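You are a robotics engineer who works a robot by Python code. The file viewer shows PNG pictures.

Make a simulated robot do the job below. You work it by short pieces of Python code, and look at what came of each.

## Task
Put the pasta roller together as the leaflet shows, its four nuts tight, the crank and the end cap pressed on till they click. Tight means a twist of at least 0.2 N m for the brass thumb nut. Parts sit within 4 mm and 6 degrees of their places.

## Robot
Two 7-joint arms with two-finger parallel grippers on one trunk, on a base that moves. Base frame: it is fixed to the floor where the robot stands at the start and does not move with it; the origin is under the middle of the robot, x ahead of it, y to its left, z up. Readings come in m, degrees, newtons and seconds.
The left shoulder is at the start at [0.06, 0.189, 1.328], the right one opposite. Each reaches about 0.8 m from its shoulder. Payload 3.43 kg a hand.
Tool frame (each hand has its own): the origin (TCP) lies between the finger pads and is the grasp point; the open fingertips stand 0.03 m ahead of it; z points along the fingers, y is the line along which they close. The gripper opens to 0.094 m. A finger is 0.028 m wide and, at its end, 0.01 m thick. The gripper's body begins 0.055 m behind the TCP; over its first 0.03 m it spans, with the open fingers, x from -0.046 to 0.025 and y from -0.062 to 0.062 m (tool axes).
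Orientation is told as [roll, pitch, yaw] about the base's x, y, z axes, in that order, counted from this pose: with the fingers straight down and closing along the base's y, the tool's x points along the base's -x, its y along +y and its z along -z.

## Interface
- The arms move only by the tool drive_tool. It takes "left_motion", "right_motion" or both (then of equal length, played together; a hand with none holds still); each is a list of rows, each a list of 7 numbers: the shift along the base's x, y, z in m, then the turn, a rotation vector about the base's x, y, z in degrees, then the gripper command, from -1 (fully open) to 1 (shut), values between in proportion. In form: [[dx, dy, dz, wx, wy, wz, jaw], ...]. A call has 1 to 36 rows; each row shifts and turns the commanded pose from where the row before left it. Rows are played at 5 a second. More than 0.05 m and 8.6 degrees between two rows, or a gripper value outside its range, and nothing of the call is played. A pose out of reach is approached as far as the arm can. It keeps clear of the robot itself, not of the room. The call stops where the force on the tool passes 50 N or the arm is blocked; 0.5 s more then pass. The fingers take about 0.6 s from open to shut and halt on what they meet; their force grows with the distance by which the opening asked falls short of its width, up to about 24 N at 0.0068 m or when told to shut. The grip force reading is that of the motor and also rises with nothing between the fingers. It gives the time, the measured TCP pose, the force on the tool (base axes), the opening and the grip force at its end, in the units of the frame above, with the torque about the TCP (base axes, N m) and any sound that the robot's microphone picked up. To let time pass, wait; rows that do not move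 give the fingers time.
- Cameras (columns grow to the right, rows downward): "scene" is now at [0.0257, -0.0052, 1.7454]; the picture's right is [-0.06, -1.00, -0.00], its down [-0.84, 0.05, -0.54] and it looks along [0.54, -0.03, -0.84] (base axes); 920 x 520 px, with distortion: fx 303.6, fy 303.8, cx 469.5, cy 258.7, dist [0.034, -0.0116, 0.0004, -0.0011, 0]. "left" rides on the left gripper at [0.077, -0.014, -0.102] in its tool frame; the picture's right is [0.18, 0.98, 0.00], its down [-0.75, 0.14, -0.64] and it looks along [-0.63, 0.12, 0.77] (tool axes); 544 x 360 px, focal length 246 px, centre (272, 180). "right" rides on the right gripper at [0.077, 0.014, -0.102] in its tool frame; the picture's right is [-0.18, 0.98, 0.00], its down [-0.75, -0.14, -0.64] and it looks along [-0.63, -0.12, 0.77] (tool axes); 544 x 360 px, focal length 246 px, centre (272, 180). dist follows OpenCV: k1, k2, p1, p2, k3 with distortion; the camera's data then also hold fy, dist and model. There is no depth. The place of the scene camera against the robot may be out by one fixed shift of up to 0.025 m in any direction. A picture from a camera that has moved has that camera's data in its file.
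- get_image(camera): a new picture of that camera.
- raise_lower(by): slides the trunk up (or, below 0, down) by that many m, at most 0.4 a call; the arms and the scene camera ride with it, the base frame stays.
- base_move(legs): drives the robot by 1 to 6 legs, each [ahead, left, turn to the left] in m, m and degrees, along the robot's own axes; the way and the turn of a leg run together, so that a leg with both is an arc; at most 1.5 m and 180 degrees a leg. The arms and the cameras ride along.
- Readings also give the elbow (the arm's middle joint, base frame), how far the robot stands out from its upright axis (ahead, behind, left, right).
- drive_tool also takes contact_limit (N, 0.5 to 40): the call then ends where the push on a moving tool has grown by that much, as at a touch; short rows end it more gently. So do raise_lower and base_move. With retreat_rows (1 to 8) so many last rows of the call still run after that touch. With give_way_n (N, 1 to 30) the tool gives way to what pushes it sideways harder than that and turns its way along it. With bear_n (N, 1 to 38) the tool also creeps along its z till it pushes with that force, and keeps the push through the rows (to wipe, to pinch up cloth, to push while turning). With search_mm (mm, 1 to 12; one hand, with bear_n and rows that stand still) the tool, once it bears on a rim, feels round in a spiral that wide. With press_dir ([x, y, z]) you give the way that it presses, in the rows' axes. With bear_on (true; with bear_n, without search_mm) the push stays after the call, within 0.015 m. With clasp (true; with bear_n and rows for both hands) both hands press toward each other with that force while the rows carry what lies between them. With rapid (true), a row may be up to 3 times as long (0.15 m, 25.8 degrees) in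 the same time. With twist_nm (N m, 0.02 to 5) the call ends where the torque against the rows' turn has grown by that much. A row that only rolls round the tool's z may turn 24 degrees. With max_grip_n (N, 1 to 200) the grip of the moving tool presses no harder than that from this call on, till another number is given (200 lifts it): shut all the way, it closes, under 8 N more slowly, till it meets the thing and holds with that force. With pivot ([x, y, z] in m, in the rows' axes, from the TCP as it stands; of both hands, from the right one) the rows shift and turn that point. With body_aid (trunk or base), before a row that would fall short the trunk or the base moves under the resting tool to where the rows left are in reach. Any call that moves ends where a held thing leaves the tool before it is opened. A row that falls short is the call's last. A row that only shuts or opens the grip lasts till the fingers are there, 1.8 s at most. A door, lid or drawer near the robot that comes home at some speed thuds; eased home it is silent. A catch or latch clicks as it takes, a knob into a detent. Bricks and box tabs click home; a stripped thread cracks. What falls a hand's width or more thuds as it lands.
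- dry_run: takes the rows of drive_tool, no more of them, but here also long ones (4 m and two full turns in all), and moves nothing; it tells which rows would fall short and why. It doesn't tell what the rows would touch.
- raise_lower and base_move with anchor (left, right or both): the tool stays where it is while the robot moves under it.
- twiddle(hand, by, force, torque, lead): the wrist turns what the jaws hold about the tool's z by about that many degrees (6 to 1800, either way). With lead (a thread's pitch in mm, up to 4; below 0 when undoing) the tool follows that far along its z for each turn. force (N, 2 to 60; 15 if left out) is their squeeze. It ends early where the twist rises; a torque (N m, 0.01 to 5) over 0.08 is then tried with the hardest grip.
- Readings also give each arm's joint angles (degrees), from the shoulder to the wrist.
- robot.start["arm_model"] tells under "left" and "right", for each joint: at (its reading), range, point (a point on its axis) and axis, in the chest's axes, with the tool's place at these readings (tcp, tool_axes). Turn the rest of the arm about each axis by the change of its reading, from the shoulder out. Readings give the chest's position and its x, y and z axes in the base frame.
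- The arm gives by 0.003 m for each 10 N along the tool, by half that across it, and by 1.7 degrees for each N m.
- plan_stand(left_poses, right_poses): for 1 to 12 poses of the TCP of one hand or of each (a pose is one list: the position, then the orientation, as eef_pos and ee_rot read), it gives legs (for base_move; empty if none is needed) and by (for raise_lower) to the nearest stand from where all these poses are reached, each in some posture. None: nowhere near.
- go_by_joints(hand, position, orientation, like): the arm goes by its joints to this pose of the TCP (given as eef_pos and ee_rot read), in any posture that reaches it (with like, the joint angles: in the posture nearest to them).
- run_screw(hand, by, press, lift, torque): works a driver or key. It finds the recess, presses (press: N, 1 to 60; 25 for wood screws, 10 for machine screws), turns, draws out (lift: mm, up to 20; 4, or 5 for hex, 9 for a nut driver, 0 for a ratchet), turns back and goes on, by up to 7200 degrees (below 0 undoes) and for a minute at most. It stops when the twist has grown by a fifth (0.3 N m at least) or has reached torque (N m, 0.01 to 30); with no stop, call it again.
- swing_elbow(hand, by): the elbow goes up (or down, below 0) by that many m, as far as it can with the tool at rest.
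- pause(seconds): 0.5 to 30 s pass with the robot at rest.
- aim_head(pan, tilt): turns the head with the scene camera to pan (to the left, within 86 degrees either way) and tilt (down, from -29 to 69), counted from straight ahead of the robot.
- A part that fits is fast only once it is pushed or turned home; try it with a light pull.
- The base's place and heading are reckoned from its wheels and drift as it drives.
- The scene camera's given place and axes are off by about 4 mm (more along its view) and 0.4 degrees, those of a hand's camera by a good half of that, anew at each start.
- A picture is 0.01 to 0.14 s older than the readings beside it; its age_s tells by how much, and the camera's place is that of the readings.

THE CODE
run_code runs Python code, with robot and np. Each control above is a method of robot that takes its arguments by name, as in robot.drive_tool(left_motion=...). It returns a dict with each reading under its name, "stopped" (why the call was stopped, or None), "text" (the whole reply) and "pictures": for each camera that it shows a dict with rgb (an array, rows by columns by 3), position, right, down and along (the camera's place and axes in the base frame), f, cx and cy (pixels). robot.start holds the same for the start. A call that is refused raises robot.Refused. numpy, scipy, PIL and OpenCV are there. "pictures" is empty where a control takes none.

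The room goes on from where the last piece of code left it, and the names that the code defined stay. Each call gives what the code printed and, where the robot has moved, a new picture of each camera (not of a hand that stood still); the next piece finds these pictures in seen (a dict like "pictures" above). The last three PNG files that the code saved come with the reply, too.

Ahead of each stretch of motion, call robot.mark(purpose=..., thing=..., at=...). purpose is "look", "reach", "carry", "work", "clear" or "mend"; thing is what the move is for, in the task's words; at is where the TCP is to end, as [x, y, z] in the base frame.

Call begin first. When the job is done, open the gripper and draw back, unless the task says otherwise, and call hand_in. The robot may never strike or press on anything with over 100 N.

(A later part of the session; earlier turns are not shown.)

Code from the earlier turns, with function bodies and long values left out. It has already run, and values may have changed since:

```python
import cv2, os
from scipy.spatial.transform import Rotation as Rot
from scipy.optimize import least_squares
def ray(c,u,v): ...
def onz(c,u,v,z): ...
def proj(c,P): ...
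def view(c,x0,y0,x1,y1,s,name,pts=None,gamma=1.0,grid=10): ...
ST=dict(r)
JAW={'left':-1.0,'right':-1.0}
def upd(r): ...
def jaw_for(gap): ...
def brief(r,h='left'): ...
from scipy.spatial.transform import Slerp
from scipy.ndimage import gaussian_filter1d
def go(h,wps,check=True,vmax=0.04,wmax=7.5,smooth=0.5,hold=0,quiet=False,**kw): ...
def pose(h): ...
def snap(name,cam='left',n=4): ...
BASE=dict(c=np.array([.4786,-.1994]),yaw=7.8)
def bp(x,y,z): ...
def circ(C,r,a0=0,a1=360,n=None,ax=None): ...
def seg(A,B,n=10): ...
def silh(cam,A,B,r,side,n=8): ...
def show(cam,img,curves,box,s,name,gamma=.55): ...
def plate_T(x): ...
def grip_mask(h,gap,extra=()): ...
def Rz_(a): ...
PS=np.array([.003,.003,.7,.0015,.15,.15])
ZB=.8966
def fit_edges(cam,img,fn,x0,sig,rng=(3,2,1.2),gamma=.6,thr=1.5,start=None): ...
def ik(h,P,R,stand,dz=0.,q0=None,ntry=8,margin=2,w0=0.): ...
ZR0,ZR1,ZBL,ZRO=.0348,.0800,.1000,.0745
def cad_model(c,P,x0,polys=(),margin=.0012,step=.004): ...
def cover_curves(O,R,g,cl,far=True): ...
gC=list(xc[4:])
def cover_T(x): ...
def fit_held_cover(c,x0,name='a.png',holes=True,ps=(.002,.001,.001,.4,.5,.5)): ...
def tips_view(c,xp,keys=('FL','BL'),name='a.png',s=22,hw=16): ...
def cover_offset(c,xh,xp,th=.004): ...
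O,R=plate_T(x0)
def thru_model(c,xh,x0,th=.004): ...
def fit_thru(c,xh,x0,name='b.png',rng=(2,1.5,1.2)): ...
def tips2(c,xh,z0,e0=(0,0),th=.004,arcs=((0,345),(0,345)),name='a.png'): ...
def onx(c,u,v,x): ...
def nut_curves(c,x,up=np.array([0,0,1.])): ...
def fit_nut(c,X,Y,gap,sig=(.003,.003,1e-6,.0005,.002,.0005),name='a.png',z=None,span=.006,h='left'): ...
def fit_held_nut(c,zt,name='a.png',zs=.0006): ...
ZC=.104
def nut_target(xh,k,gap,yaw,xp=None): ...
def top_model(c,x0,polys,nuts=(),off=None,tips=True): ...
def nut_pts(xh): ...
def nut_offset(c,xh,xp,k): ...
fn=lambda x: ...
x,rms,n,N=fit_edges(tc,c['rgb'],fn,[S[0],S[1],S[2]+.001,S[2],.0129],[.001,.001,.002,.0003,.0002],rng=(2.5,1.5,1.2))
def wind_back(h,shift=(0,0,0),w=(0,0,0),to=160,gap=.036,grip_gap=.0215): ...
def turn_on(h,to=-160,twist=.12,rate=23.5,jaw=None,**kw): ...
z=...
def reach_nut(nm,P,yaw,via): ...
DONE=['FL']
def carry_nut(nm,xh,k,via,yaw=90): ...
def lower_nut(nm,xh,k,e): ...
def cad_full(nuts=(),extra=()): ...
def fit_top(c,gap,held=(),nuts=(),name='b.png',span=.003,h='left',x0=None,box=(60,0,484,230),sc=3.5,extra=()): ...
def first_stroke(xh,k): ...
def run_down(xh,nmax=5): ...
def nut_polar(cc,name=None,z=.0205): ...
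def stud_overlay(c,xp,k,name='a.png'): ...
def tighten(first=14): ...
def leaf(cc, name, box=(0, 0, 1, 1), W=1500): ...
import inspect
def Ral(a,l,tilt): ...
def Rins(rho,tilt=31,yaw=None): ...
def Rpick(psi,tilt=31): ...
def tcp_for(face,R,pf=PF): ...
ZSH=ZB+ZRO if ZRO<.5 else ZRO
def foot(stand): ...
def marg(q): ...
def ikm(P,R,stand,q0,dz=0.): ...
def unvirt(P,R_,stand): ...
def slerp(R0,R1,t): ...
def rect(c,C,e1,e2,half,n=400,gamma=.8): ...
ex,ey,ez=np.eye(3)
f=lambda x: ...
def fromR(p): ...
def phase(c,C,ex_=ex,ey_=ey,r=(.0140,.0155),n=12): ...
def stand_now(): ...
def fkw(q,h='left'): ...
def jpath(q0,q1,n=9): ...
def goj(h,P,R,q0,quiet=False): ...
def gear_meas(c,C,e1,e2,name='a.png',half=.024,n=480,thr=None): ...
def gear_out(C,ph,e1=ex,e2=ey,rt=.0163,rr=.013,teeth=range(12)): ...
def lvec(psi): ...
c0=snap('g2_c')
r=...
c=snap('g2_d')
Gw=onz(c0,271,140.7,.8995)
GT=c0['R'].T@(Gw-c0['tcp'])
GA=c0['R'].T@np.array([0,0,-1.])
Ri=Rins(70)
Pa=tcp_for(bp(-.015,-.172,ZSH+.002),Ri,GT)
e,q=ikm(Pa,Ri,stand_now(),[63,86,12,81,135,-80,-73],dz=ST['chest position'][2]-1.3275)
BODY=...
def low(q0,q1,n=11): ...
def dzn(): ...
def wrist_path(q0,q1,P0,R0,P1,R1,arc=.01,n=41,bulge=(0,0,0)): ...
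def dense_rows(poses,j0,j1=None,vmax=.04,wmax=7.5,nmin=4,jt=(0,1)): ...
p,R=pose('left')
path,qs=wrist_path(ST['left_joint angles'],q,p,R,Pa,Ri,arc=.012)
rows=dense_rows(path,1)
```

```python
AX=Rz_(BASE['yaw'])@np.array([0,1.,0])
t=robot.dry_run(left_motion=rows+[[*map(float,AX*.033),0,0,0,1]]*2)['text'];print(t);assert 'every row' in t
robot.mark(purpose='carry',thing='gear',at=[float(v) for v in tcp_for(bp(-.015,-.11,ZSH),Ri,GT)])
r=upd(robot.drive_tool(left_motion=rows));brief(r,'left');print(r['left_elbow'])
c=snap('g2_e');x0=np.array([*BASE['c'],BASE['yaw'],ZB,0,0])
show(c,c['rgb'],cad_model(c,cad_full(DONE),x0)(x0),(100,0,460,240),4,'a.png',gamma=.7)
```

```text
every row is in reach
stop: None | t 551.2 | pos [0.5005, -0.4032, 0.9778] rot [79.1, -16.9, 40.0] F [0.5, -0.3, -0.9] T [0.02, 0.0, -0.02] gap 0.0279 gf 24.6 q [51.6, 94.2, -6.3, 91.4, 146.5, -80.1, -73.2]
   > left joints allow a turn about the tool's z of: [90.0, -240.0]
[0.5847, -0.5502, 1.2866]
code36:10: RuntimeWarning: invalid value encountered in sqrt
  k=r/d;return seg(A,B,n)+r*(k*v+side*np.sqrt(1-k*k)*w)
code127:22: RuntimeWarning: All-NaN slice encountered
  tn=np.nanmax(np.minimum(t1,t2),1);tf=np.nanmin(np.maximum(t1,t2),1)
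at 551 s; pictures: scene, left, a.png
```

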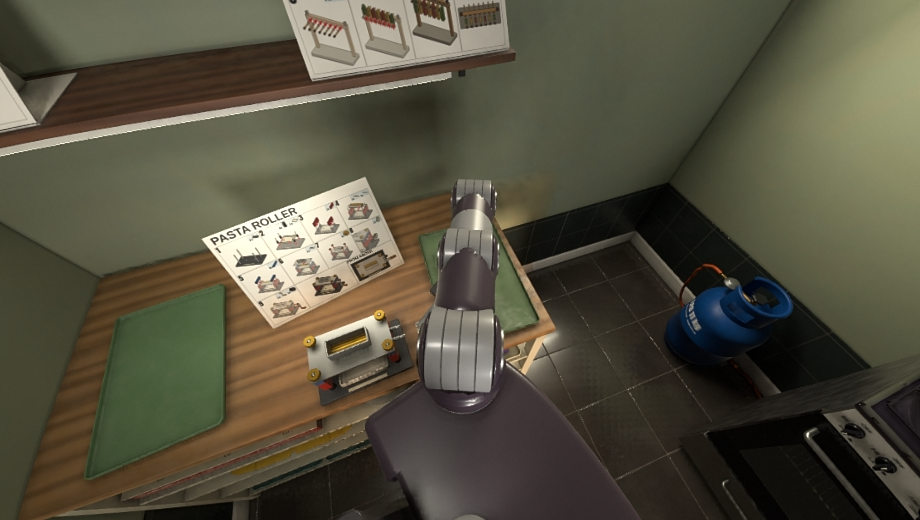

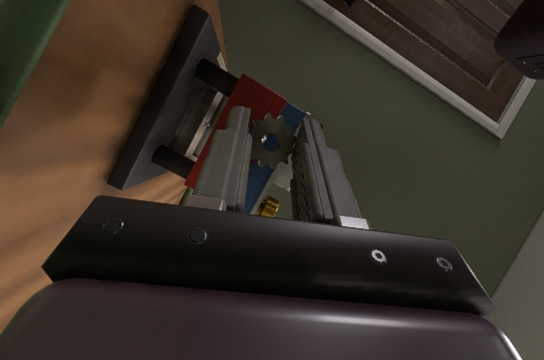

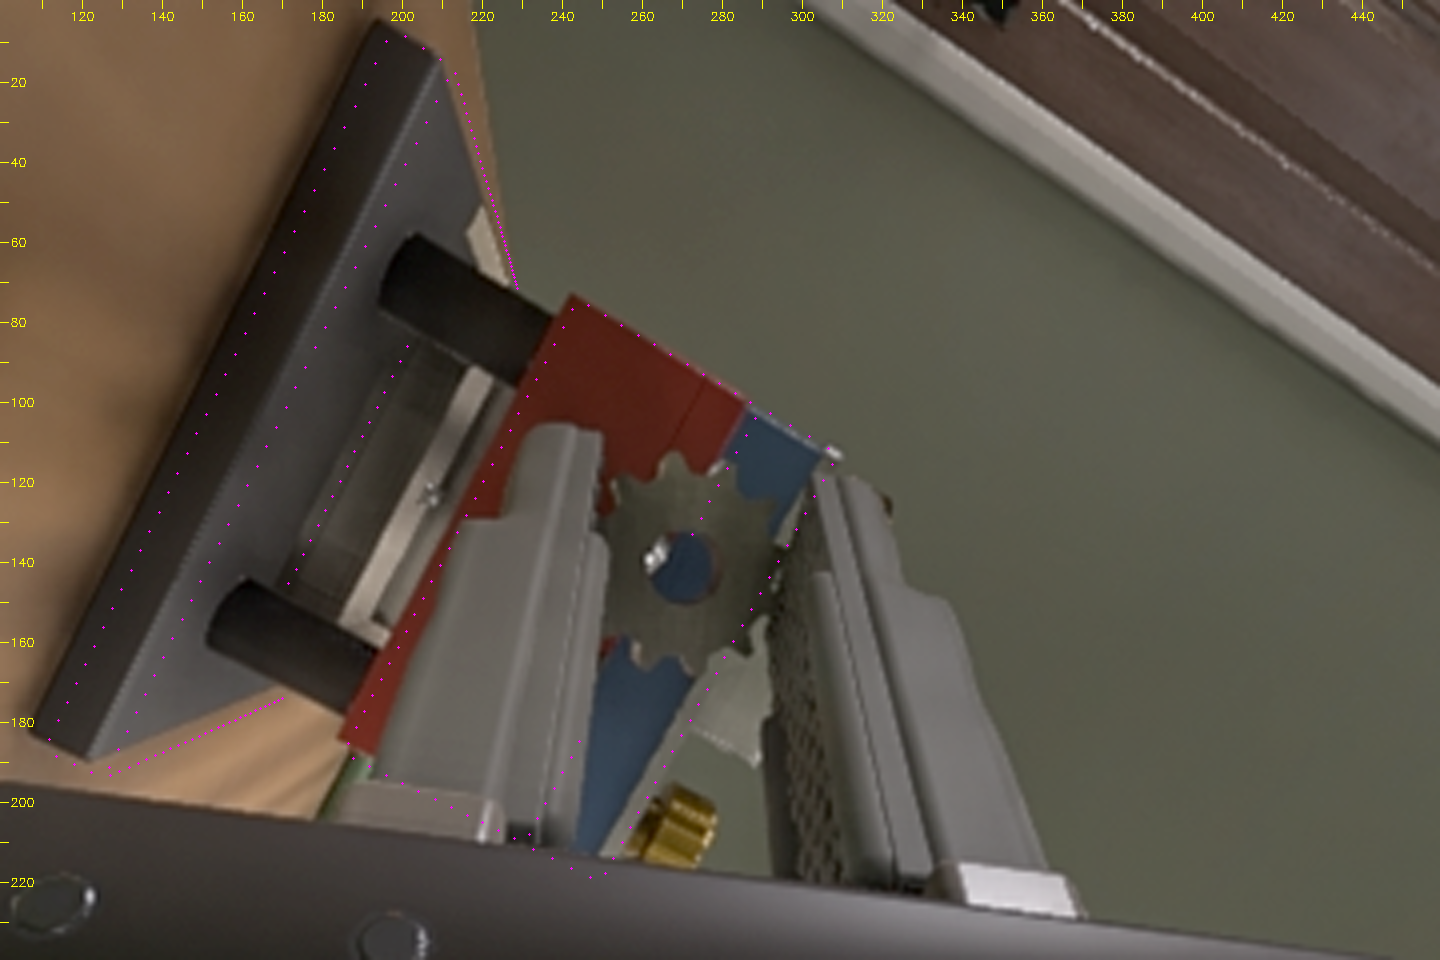

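```python
print(ZR0,ZR1,ZBL,ZC,ZRO,gC,PS)
def side_curves(c,x):
    O,R=plate_T(x);W=lambda p:O+np.array(p)@R.T
    L=[((-.054,-.095,ZR0),(.054,-.095,ZR0),30),((-.0558,-.095,ZR0+.002),(-.0558,-.095,ZR1-.002),14),((.0558,-.095,ZR0+.002),(.0558,-.095,ZR1-.002),14),
       ((-.054,-.095,ZR1),(.054,-.095,ZR1),30),((-.072,-.11955,0),(.072,-.11955,0),24),((-.07445,-.117,0),(-.07445,.10,0),16),((.07445,-.117,0),(.07445,.05,0),16),((-.054,-.097,ZBL),(.054,-.097,ZBL),30)]
    out=[seg(W(a),W(b),n) for a,b,n in L]
    for a in(-1,1):
        for s in(-1,1): out.append(silh(c,W((a*.042,-.085,.003)),W((a*.042,-.085,ZR0-.004)),.0095,s,8))
    return out
def fit_side(c,gap,held=(),x0=None,name='a.png',box=(100,0,400,240),sc=4,span=.003,polys_extra=()):
    x0=np.array([*BASE['c'],BASE['yaw'],ZB,0,0]) if x0 is None else np.array(x0);polys=grip_mask('left',gap,held)+list(polys_extra)
    def mk(x):
        keep=[]
        for cv in side_curves(c,x):
            uv=np.atleast_2d(proj(c,cv));k=(uv[:,0]>3)&(uv[:,0]<540)&(uv[:,1]>3)&(uv[:,1]<356)
            for p in polys: k&=np.array([cv2.pointPolygonTest(p,(float(a),float(b)),True)<-1 for a,b in uv])
            keep.append(k)
        return lambda z:[cv[k] for cv,k in zip(side_curves(c,z),keep) if k.sum()>=3]
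    x=x0
    for rg in ((4,3,2),(2,1.5,1.2)):
        F=mk(x);x,rms,n,N=fit_edges(c,c['rgb'],F,x0,[.01,.01,1,.006,.5,.5],rng=rg,start=x)
    print('side',(x[:6]*[1000,1000,1,1000,1,1]).round(2),round(rms,2),n,N)
    O,R=plate_T(x);tips=[circ(O+R@[a,-.127,ZRO],.0035,ax=(R[:,0],R[:,2]),n=14) for a in(-.015,.015)]
    if name: show(c,c['rgb'],F(x)+tips,box,sc,name,gamma=.6)
    return x
def disc_poly(c,C,A,r):
    e1=np.cross(A,[.3,.5,.8]);e1/=np.linalg.norm(e1);return np.float32(proj(c,circ(C,r,ax=(e1,np.cross(A,e1)),n=24)))
gp=disc_poly(c,c['tcp']+c['R']@GT,c['R']@GA,.018)
xs=fit_side(c,.0279,polys_extra=[gp])
def rel_part(c,x,PT,PA):
    O,R=plate_T(x);p=R.T@(c['tcp']+c['R']@PT-O);a=R.T@c['R']@PA
    print('part face (plate mm)',(p*1e3).round(2),'axis lean x,z deg',np.degrees([a[0],a[2]]).round(2));return p,a
rel_part(c,xs,GT,GA);view(c,245,115,300,170,16,'b.png',gamma=.55)
```

```text
0.0348 0.08 0.1 0.104 0.0745 [np.float64(0.09711085846784631), np.float64(0.056157081462721296), np.float64(0.004687291002628892), np.float64(0.04807273860392293), np.float64(0.021056609934399638), np.float64(0.029088695060591307), np.float64(0.002999999872926731)] [0.003  0.003  0.7    0.0015 0.15   0.15  ]
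side [ 478.18 -210.      6.88  893.05   -0.11    0.59] 0.37 88 92
part face (plate mm) [ -15.03 -172.21   79.05] axis lean x,z deg [-0.51 -0.12]
at 551 s; pictures: a.png, b.png
```

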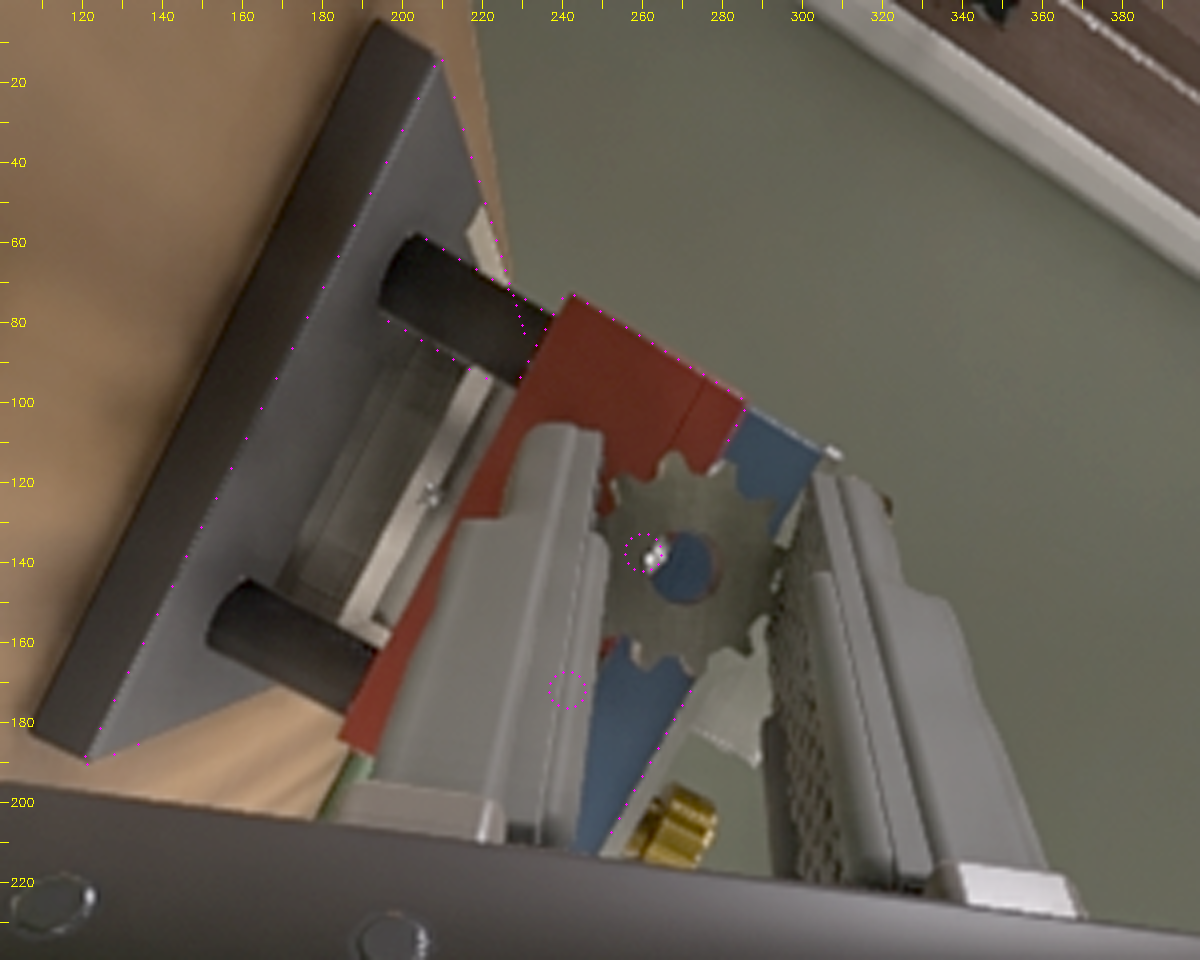

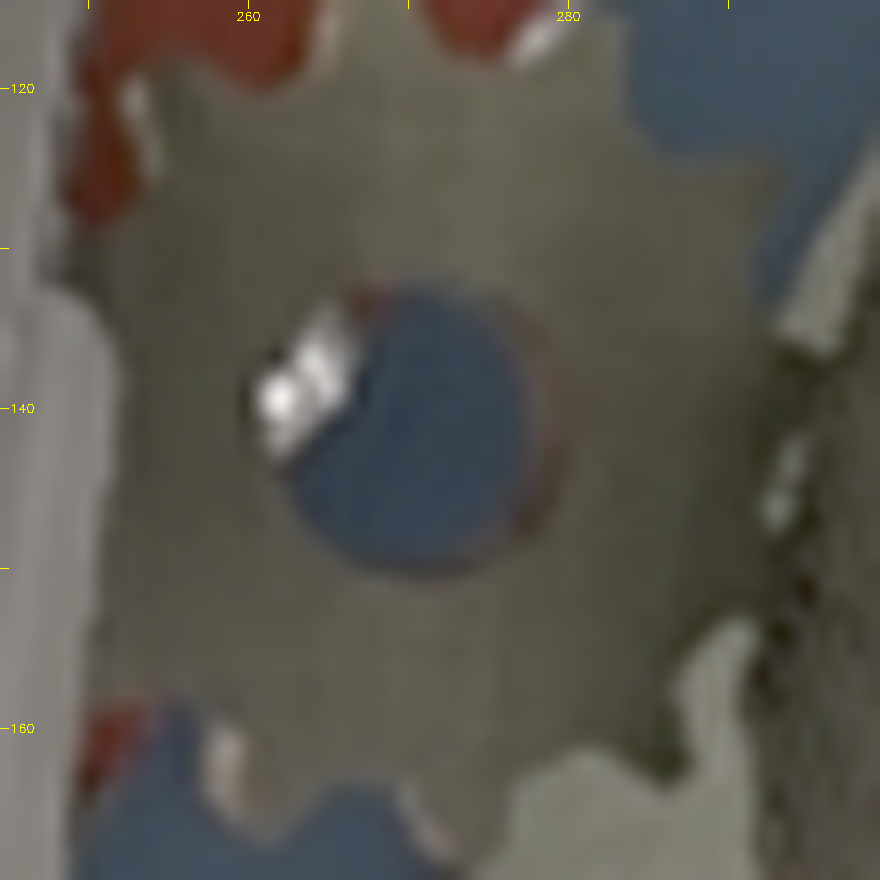

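```python
def move_part(c,x,PT,targets,R=None,jaw=None,v=(.012,.006),**kw):
    """targets: plate-local places for the held part's face point, by the fit x in picture c"""
    O,Rp_=plate_T(x);p,Rn=pose('left');Rn2=Rn if R is None else R;face=c['tcp']+c['R']@PT;wps=[]
    for i,t in enumerate(targets):
        d=O+Rp_@np.array(t)-face;wps.append((p+Rn@PT+d-Rn2@PT,Rn2,jaw,v[min(i,len(v)-1)]))
    return go('left',wps,**kw)
BASE['c']=xs[:2].copy();BASE['yaw']=float(xs[2])
robot.mark(purpose='carry',thing='gear',at=[float(v) for v in tcp_for(bp(-.015,-.11,ZSH-.0035),Ri,GT)])
r=move_part(c,xs,GT,[(-.015,-.150,.0745),(-.015,-.132,.0745)],contact_limit=4)
c=snap('g2_f');gp=disc_poly(c,c['tcp']+c['R']@GT,c['R']@GA,.018)
xs=fit_side(c,.0279,x0=xs,polys_extra=[gp]);rel_part(c,xs,GT,GA);view(c,245,115,300,170,16,'b.png',gamma=.55)
```

```text
stop: None | t 553.4 | pos [0.494, -0.3626, 0.9724] rot [79.1, -16.8, 40.0] F [0.0, -0.1, -0.1] T [0.02, 0.01, -0.02] gap 0.0279 gf 23.8 q [57.9, 93.8, -4.5, 93.2, 139.8, -77.6, -71.2]
   > left joints allow a turn about the tool's z of: [100.0, -240.0]
side [ 478.89 -209.89    6.93  892.54   -0.85    0.63] 0.41 84 91
part face (plate mm) [ -14.69 -131.7    73.38] axis lean x,z deg [-0.46  0.46]
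at 553 s; pictures: scene, left, a.png, b.png
```

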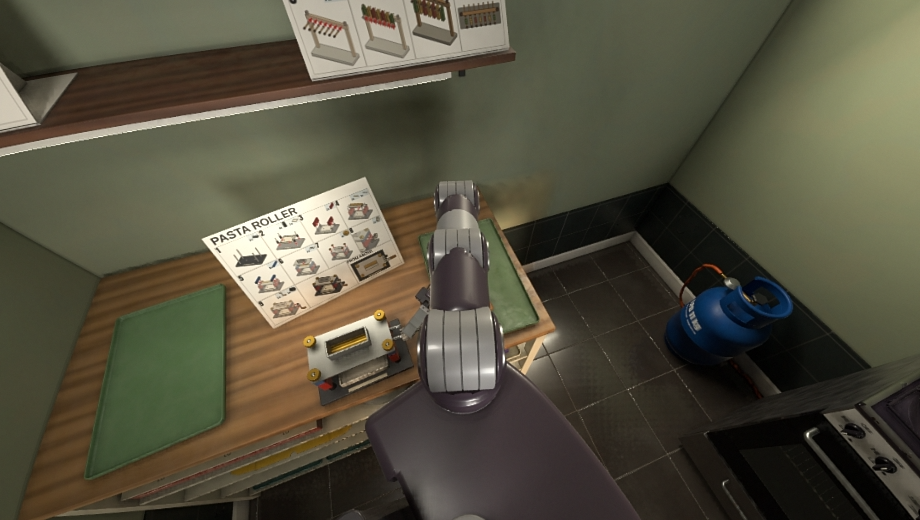

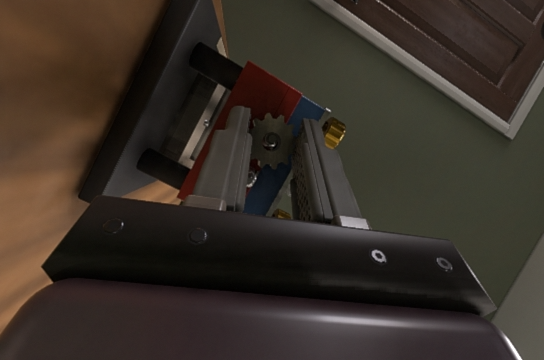

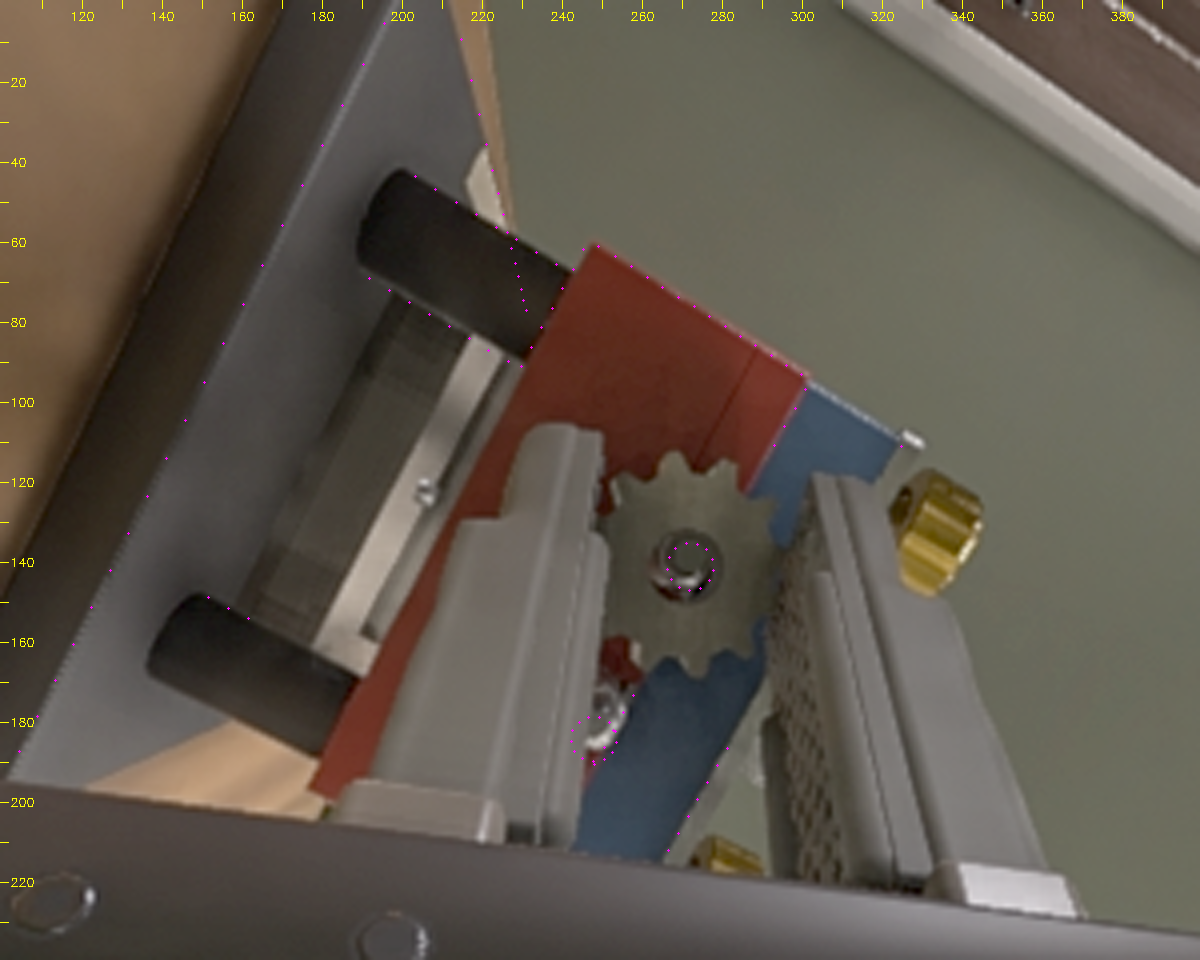

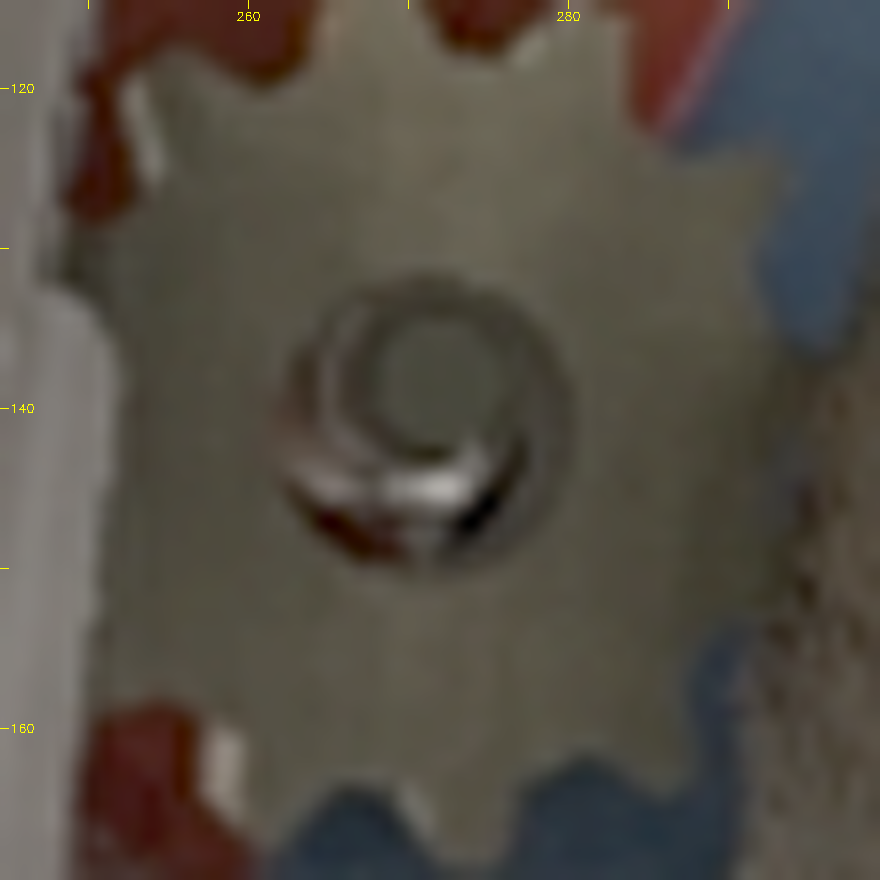

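```python
def on_plane(c,x,u,v,y):
    O,R=plate_T(x);o=R.T@(c['position']-O);d=R.T@ray(c,u,v);return o+d*(y-o[1])/d[1]
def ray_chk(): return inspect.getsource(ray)
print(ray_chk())
T1=on_plane(c,xs,271.7,138.6,-.127);F1=on_plane(c,xs,271,141,-.1317);print('tip',T1*1e3,'bore',F1*1e3,'back tip',on_plane(c,xs,248.5,181.5,-.127)*1e3)
# circle fit of the tip's flat and of the bore
O,Rp_=plate_T(xs)
fx=lambda z:[circ(O+Rp_@[z[0],-.127,z[1]],z[2],ax=(Rp_[:,0],Rp_[:,2]),n=24)]
z,rms,n,N=fit_edges(c,c['rgb'],fx,[T1[0],T1[2],.0027],[.001,.001,.0005],rng=(1.2,1.),thr=.5);print(z*1e3,rms,n,N)
fb=lambda z:[circ(O+Rp_@[z[0],-.1317,z[1]],z[2],ax=(Rp_[:,0],Rp_[:,2]),n=24)]
zb,rms,n,N=fit_edges(c,c['rgb'],fb,[F1[0],F1[2],.0053],[.001,.001,.0003],rng=(1.2,1.),thr=.5);print(zb*1e3,rms,n,N)
show(c,c['rgb'],fx(z)+fb(zb),(235,120,295,195),13,'a.png',gamma=.5)
```

```text
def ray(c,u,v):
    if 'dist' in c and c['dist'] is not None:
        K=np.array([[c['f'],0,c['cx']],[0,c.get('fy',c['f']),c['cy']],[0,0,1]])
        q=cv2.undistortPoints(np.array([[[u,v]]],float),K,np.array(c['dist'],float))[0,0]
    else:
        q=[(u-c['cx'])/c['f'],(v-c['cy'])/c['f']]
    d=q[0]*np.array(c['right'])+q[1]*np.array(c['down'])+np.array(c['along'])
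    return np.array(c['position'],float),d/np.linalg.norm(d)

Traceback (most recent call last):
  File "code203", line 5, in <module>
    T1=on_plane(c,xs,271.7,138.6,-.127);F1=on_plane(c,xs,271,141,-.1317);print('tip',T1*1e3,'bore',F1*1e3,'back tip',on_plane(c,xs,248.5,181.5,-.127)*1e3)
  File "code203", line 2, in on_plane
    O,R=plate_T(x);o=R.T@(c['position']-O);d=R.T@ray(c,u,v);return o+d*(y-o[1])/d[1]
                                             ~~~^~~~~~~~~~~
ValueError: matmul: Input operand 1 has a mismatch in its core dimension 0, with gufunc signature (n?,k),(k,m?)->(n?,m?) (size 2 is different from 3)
at 553 s; pictures: none, as the robot has not moved
```

```python
def on_plane(c,x,u,v,y):
    O,R=plate_T(x);o=R.T@(c['position']-O);d=R.T@ray(c,u,v)[1];return o+d*(y-o[1])/d[1]
T1=on_plane(c,xs,271.7,138.6,-.127);F1=on_plane(c,xs,271,141,-.1317);print('tip',T1*1e3,'bore',F1*1e3,'back tip',on_plane(c,xs,248.5,181.5,-.127)*1e3)
O,Rp_=plate_T(xs)
fx=lambda z:[circ(O+Rp_@[z[0],-.127,z[1]],z[2],ax=(Rp_[:,0],Rp_[:,2]),n=24)]
z,rms,n,N=fit_edges(c,c['rgb'],fx,[T1[0],T1[2],.0027],[.001,.001,.0005],rng=(1.2,1.),thr=.5);print(z*1e3,rms,n,N)
fb=lambda z:[circ(O+Rp_@[z[0],-.1317,z[1]],z[2],ax=(Rp_[:,0],Rp_[:,2]),n=24)]
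zb,rms,n,N=fit_edges(c,c['rgb'],fb,[F1[0],F1[2],.0053],[.001,.001,.0003],rng=(1.2,1.),thr=.5);print(zb*1e3,rms,n,N)
show(c,c['rgb'],fx(z)+fb(zb),(235,120,295,195),13,'a.png',gamma=.5)
```

```text
tip [ -16.1871 -127.       73.5691] bore [ -14.5426 -131.7      73.4697] back tip [  13.3495 -127.       74.0226]
[-15.7476  73.3336   2.8158] 0.31887025141392034 23 24
[-14.5153  73.6602   5.4429] 0.22453360942495876 24 24
at 553 s; pictures: a.png
```

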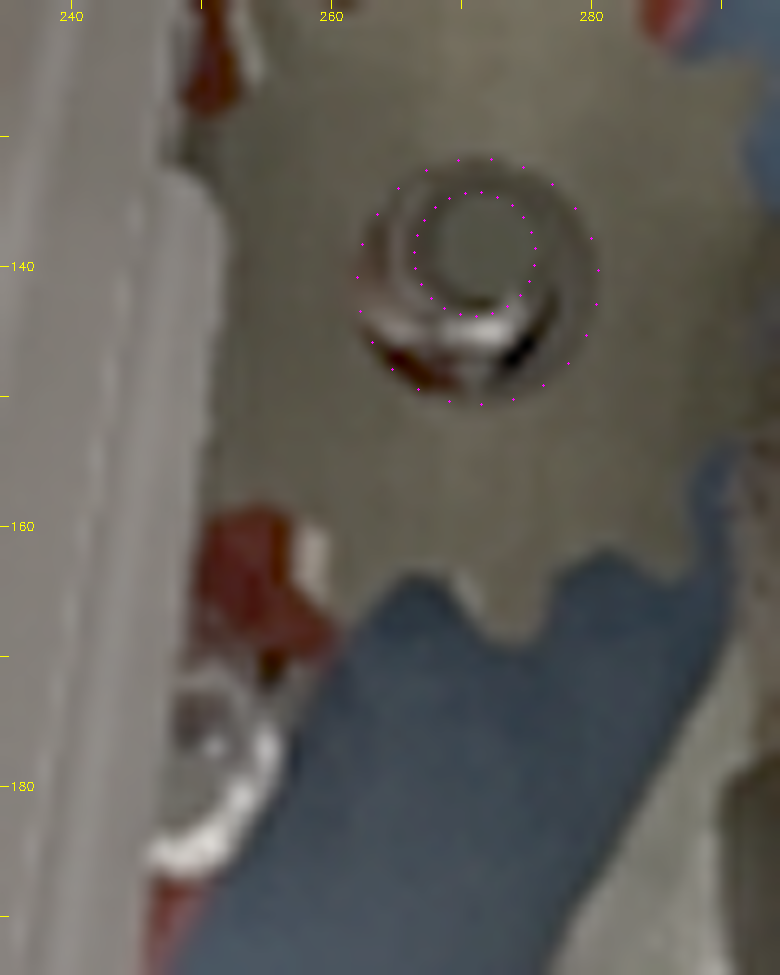

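```python
robot.mark(purpose='work',thing='gear',at=[float(v) for v in pose('left')[0]+Rp_@[-.0014,.0225,0]])
rows=[[*map(float,Rp_@d),0,0,0,1] for d in [(-.0012,.001,0),(-.0002,.002,0)]+[(0,.003,0)]*7]
p0=pose('left')[0]
r=upd(robot.drive_tool(left_motion=rows,contact_limit=5));brief(r,'left');print('went',Rp_.T@(pose('left')[0]-p0)*1e3)
c=snap('g2_g');gp=disc_poly(c,c['tcp']+c['R']@GT,c['R']@GA,.018)
xs=fit_side(c,.0279,x0=xs,polys_extra=[gp]);rel_part(c,xs,GT,GA);view(c,235,110,305,200,11,'b.png',gamma=.55)
```

```text
stop: None | t 555.6 | pos [0.4901, -0.3393, 0.9739] rot [79.1, -17.0, 39.9] F [1.0, -0.6, 1.5] T [0.05, 0.04, 0.0] gap 0.0279 gf 24.4 q [61.6, 93.3, -3.4, 94.5, 135.7, -76.4, -69.7]
   > left joints allow a turn about the tool's z of: [100.0, -240.0]
went [-2.3111 23.839  -0.6077]
side [ 477.9  -209.73    7.08  891.35   -1.29    0.67] 0.47 82 94
part face (plate mm) [ -16.45 -108.66   73.16] axis lean x,z deg [-0.31  0.98]
at 556 s; pictures: scene, left, a.png, b.png
```

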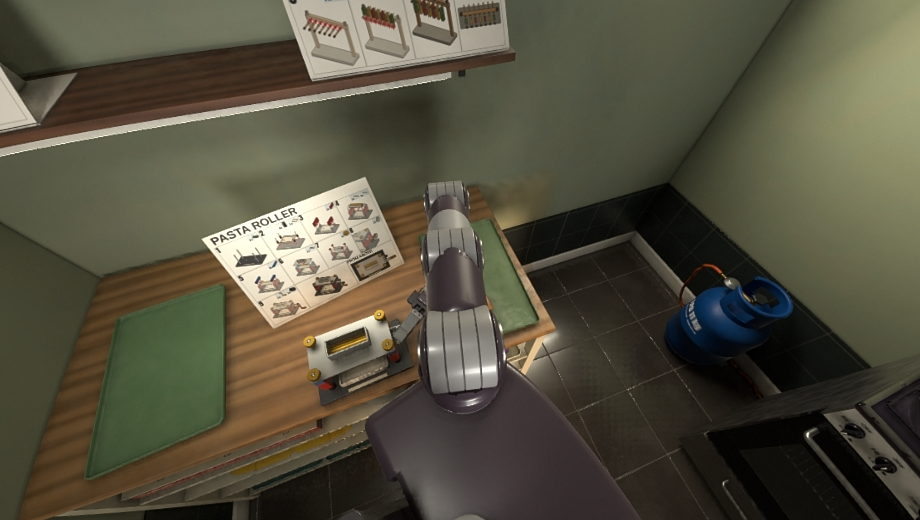

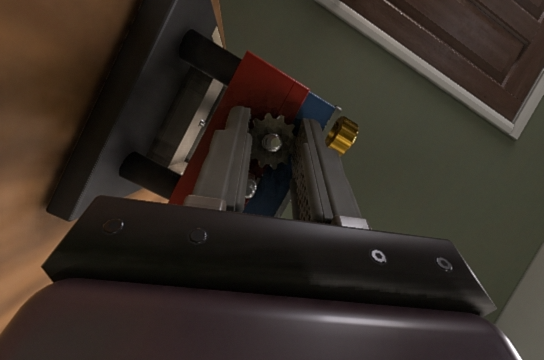

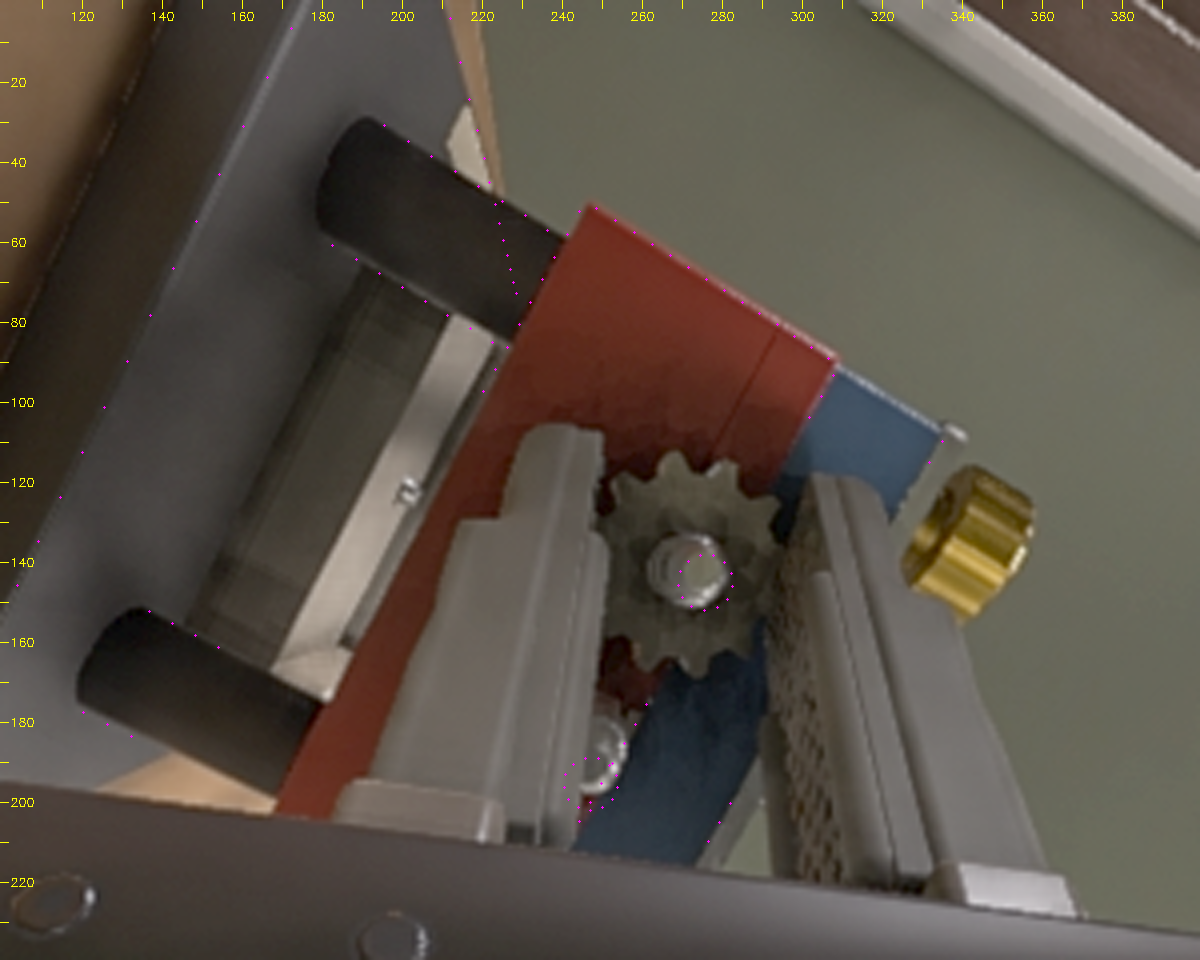

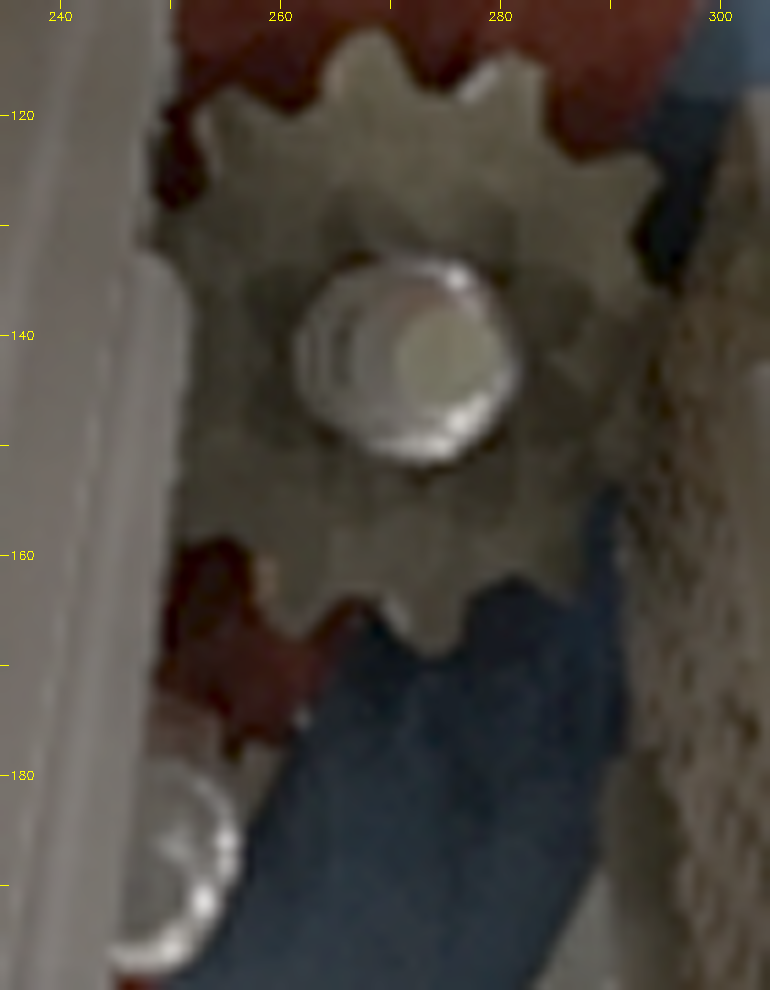

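```python
O,Rp_=plate_T([*xs[:4],0,0]);p0=pose('left')[0]
r=upd(robot.drive_tool(left_motion=[[*map(float,Rp_@(0,.0012,0)),0,0,0,1]]*5,contact_limit=4));brief(r,'left');print('went',Rp_.T@(pose('left')[0]-p0)*1e3)
c=snap('g2_h');gp=disc_poly(c,c['tcp']+c['R']@GT,c['R']@GA,.018)
xs=fit_side(c,.0279,x0=xs,polys_extra=[gp]);rel_part(c,xs,GT,GA)
sc=snap('sc_g2','scene');view(sc,360,285,450,355,12,'b.png',gamma=.7)
```

```text
stop: stopped in row 4 (left hand): the force on the tool changed by as much as was asked; the commanded pose now lies on the row's line, as far along as the tool got | t 556.8 | pos [0.4902, -0.339, 0.9739] rot [79.2, -16.9, 40.0] F [0.7, -1.7, 1.9] T [0.07, 0.01, 0.02] gap 0.0279 gf 24.1 q [61.7, 93.3, -3.3, 94.4, 135.7, -76.5, -69.7]
   > left joints allow a turn about the tool's z of: [100.0, -240.0]
   > stopped in row 4 (left hand): the force on the tool changed by as much as was asked; the commanded pose now lies on the row's line, as far along as the tool got
went [ 0.029   0.277  -0.0912]
side [ 477.75 -210.2     7.2   891.25   -1.47    0.72] 0.45 83 94
part face (plate mm) [ -16.56 -108.12   72.86] axis lean x,z deg [-0.24  1.2 ]
at 557 s; pictures: scene, a.png, b.png
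```

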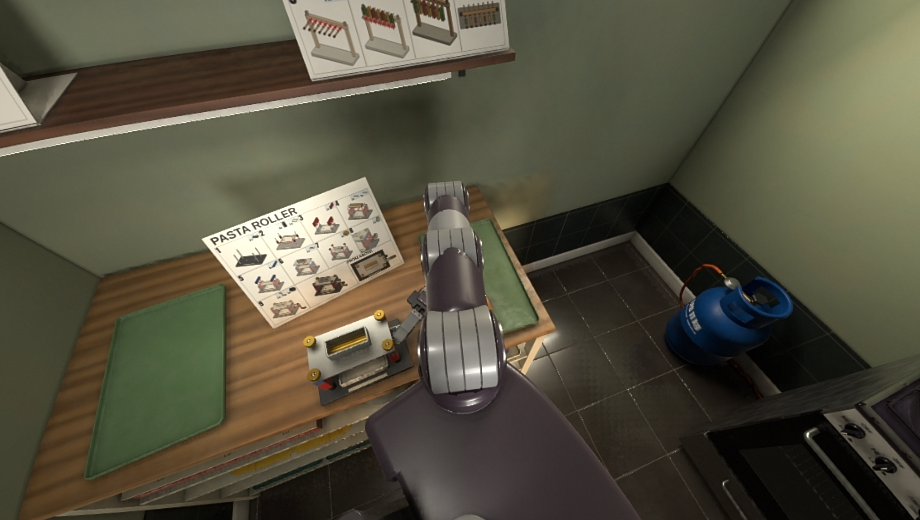

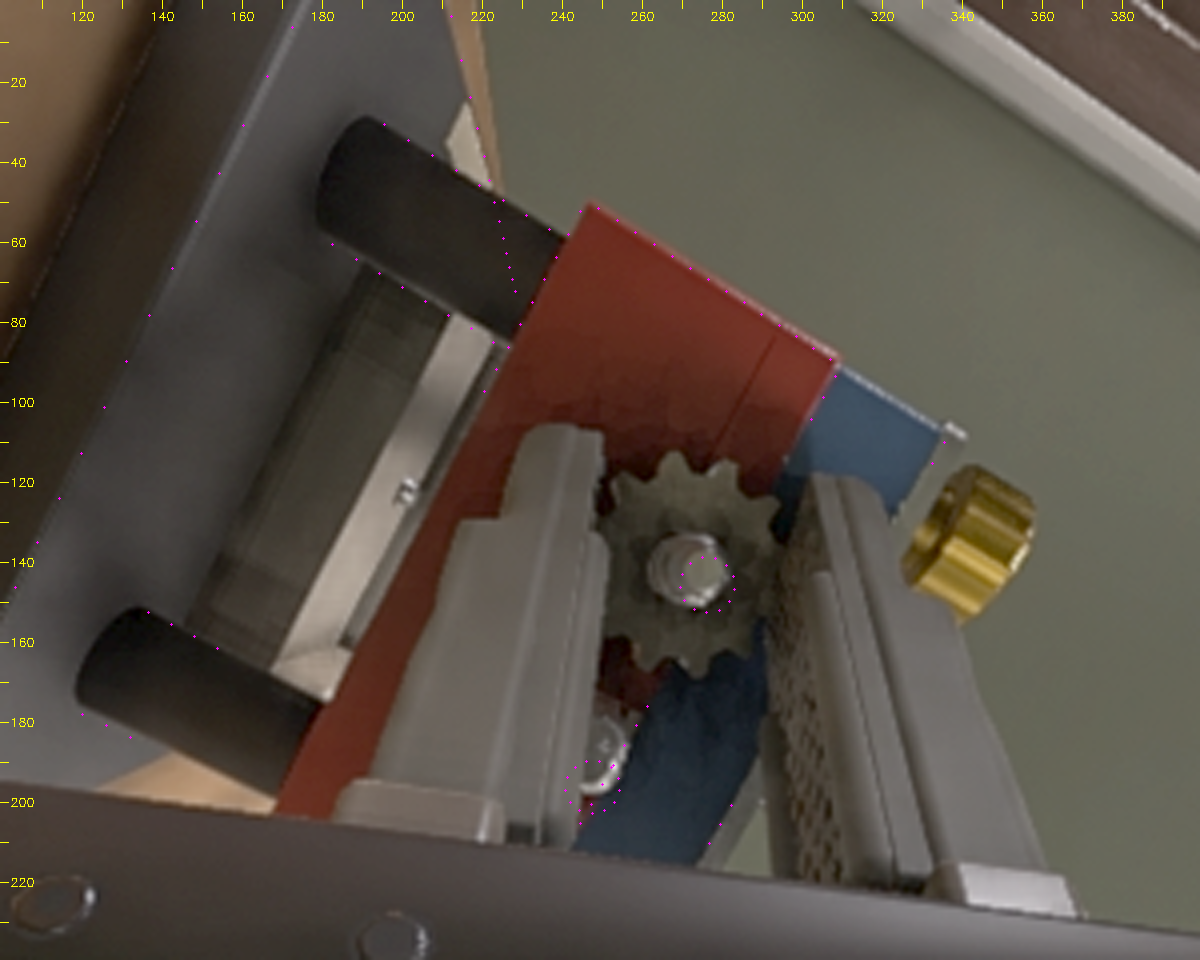

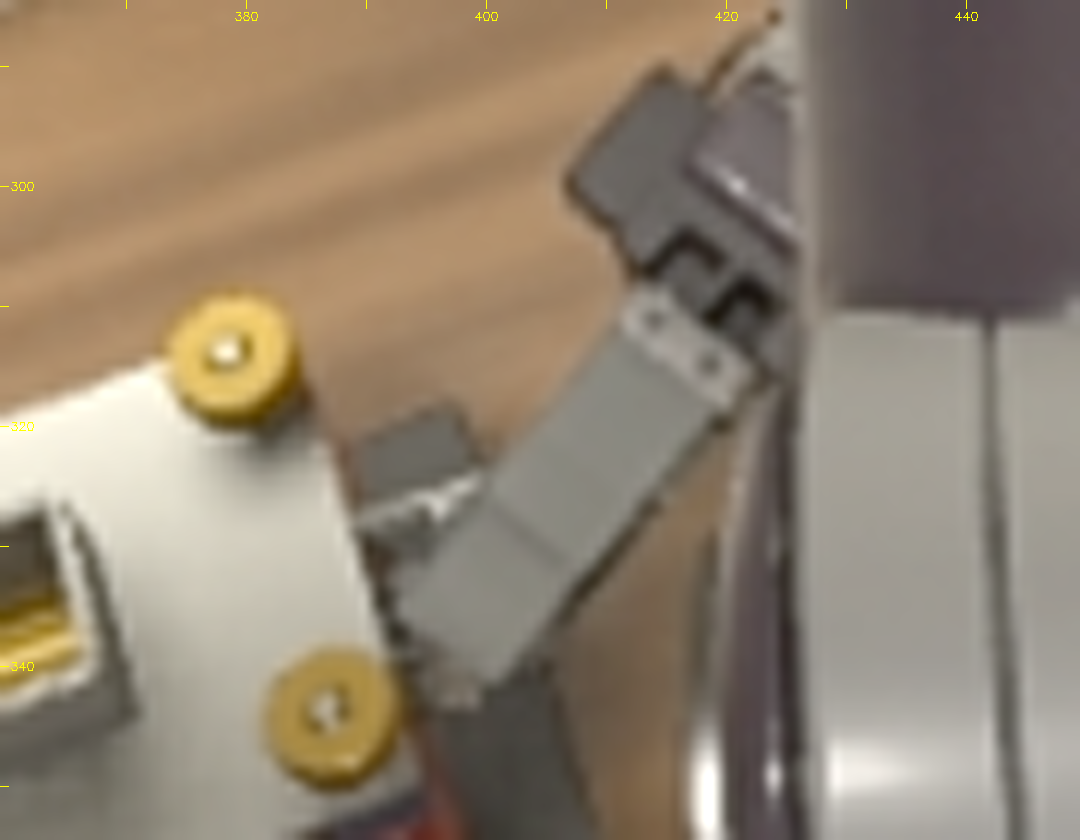

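```python
FACE1=c['tcp']+c['R']@GT;R_G1=c['R'].copy();XS_G1=xs.copy();print('face',FACE1, pose('left')[0]+pose('left')[1]@GT)
BASE['c']=np.array([.478,-.210]);BASE['yaw']=7.05
def hand_pts(gap):
    g=gap/2;P=[]
    for s in(-1,1):
        for z,t in((.03,.01),(.018,.01),(.004,.01),(.003,.016),(-.02,.016),(-.05,.018)):
            P+=[[x,s*y,z] for x in(-.014,0,.014) for y in(g,g+t)]
    P+=[[x,y,z] for x in(-.046,-.01,.025) for y in(-.062,-.03,0,.03,.062) for z in(-.055,-.085)]
    P+=[[x,y,z] for x in(.05,.075,.10) for y in(-.04,-.014,.015) for z in(-.088,-.125)]
    P+=[[.052*np.cos(a),.052*np.sin(a),z] for a in np.radians(np.arange(0,360,30)) for z in(-.11,-.14,-.17,-.2,-.24)]
    return np.array(P)
def dbox(L,lo,hi): return np.linalg.norm(np.maximum(np.maximum(np.array(lo)-L,L-np.array(hi)),0),axis=1)
OBS={'frame':([-.057,-.099,0],[.057,.099,.122]),'plate':([-.075,-.12,-.014],[.075,.12,0]),'shafts':([-.032,-.128,.058],[.032,-.095,.091])}
def clear(path,gap,step=4,extra=None):
    H=hand_pts(gap);H=H if extra is None else np.vstack([H,extra])
    for i in list(range(0,len(path)-1,step))+[len(path)-1]:
        p,R=path[i];W=p+H@R.T;L=(W-bp(0,0,ZB))@Rz_(BASE['yaw'])
        print(i,p.round(3),'low',W[:,2].min().round(3),{k:int(1e3*dbox(L,*v).min()) for k,v in OBS.items()})
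def line(p0,R0,p1,R1,n=8): return [(p0*(1-t)+p1*t,slerp(R0,R1,t)) for t in np.linspace(0,1,n)]
def smooth_path(path,vmax=.04,wmax=7.5,sig=.7):
    P=np.array([p for p,_ in path]);Rs=Rot.from_matrix([r for _,r in path])
    d=np.maximum(np.linalg.norm(np.diff(P,axis=0),axis=1)/vmax,np.degrees((Rs[1:]*Rs[:-1].inv()).magnitude())/wmax)+1e-6;T=np.r_[0,np.cumsum(d)]
    t=np.clip(np.arange(-3*sig,T[-1]+3*sig,.1),0,T[-1]);Pd=np.stack([np.interp(t,T,P[:,k]) for k in range(3)],1);q=Slerp(T,Rs)(t).as_quat()
    for i in range(1,len(q)):
        if q[i]@q[i-1]<0:q[i]=-q[i]
    Pd=gaussian_filter1d(Pd,sig*10,axis=0,mode='nearest');q=gaussian_filter1d(q,sig*10,axis=0,mode='nearest');Rm=Rot.from_quat(q).as_matrix()
    return [path[0]]+[(Pd[i],Rm[i]) for i in range(1,len(t)-1,2)]+[path[-1]]
G1=np.array([.531,-.4635,.8995]);psi=93.5;Rp=Rpick(psi);Ph=tcp_for(G1+[0,0,.047],Rp)
p,R=pose('left');AX=Rz_(BASE['yaw'])@ey;pb=p-AX*.04
e,qb=ikm(pb,R,stand_now(),ST['left_joint angles'],dz=dzn());qb=ik('left',pb,R,stand_now(),dzn(),q0=ST['left_joint angles'])[1]
e,qh=ikm(Ph,Rp,stand_now(),[90,50,45,90,80,28,-15],dz=dzn());print(qb.round(0),qh.round(0))
wp,qs=wrist_path(qb,qh,pb,R,Ph,Rp,arc=.012,bulge=(0,-.015,0))
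path=line(p,R,pb,R)[:-1]+wp;clear(path,.042)
rows=[[0,0,0,0,0,0,jaw_for(.040)]]+dense_rows(smooth_path(path,sig=.3),jaw_for(.040),jaw_for(.044),vmax=.025);print(len(rows),robot.dry_run(left_motion=rows)['text'])
print(np.round(rows[:6],4))
```

```text
face [ 0.4758 -0.3176  0.9669] [ 0.4758 -0.3176  0.9669]
[ 56.  94.  -4.  92. 142. -78. -72.] [ 94.  39.  51.  97.  82.  29. -14.]
0 [ 0.49  -0.337  0.971] low 0.916 {'frame': 0, 'plate': 36, 'shafts': 0}
4 [ 0.493 -0.36   0.971] low 0.916 {'frame': 18, 'plate': 38, 'shafts': 0}
8 [ 0.496 -0.38   0.972] low 0.919 {'frame': 37, 'plate': 48, 'shafts': 9}
12 [ 0.499 -0.393  0.976] low 0.932 {'frame': 46, 'plate': 59, 'shafts': 19}
16 [ 0.503 -0.404  0.979] low 0.934 {'frame': 54, 'plate': 73, 'shafts': 26}
20 [ 0.506 -0.414  0.98 ] low 0.935 {'frame': 62, 'plate': 86, 'shafts': 33}
24 [ 0.51  -0.423  0.981] low 0.937 {'frame': 72, 'plate': 95, 'shafts': 43}
28 [ 0.514 -0.43   0.981] low 0.939 {'frame': 83, 'plate': 95, 'shafts': 54}
32 [ 0.517 -0.437  0.98 ] low 0.942 {'frame': 79, 'plate': 97, 'shafts': 66}
36 [ 0.521 -0.442  0.977] low 0.943 {'frame': 71, 'plate': 103, 'shafts': 63}
40 [ 0.524 -0.446  0.974] low 0.941 {'frame': 68, 'plate': 112, 'shafts': 51}
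44 [ 0.528 -0.449  0.97 ] low 0.937 {'frame': 60, 'plate': 118, 'shafts': 44}
47 [ 0.53  -0.45   0.967] low 0.934 {'frame': 47, 'plate': 107, 'shafts': 41}
22 every row is in reach
[[ 0.      0.      0.      0.      0.      0.      0.1489]
 [ 0.0009 -0.0073  0.     -0.0004 -0.0005 -0.0011  0.1476]
 [ 0.0021 -0.0171  0.     -0.0389 -0.0499 -0.104   0.1445]
 [ 0.0031 -0.0197  0.0014 -1.5341 -1.8595 -3.7238  0.14  ]
 [ 0.0021 -0.0076  0.0022 -3.3891 -3.3634 -5.602   0.1355]
 [ 0.0023 -0.0078  0.002  -4.6873 -3.7147 -4.2723  0.131 ]]
at 557 s; pictures: scene
```

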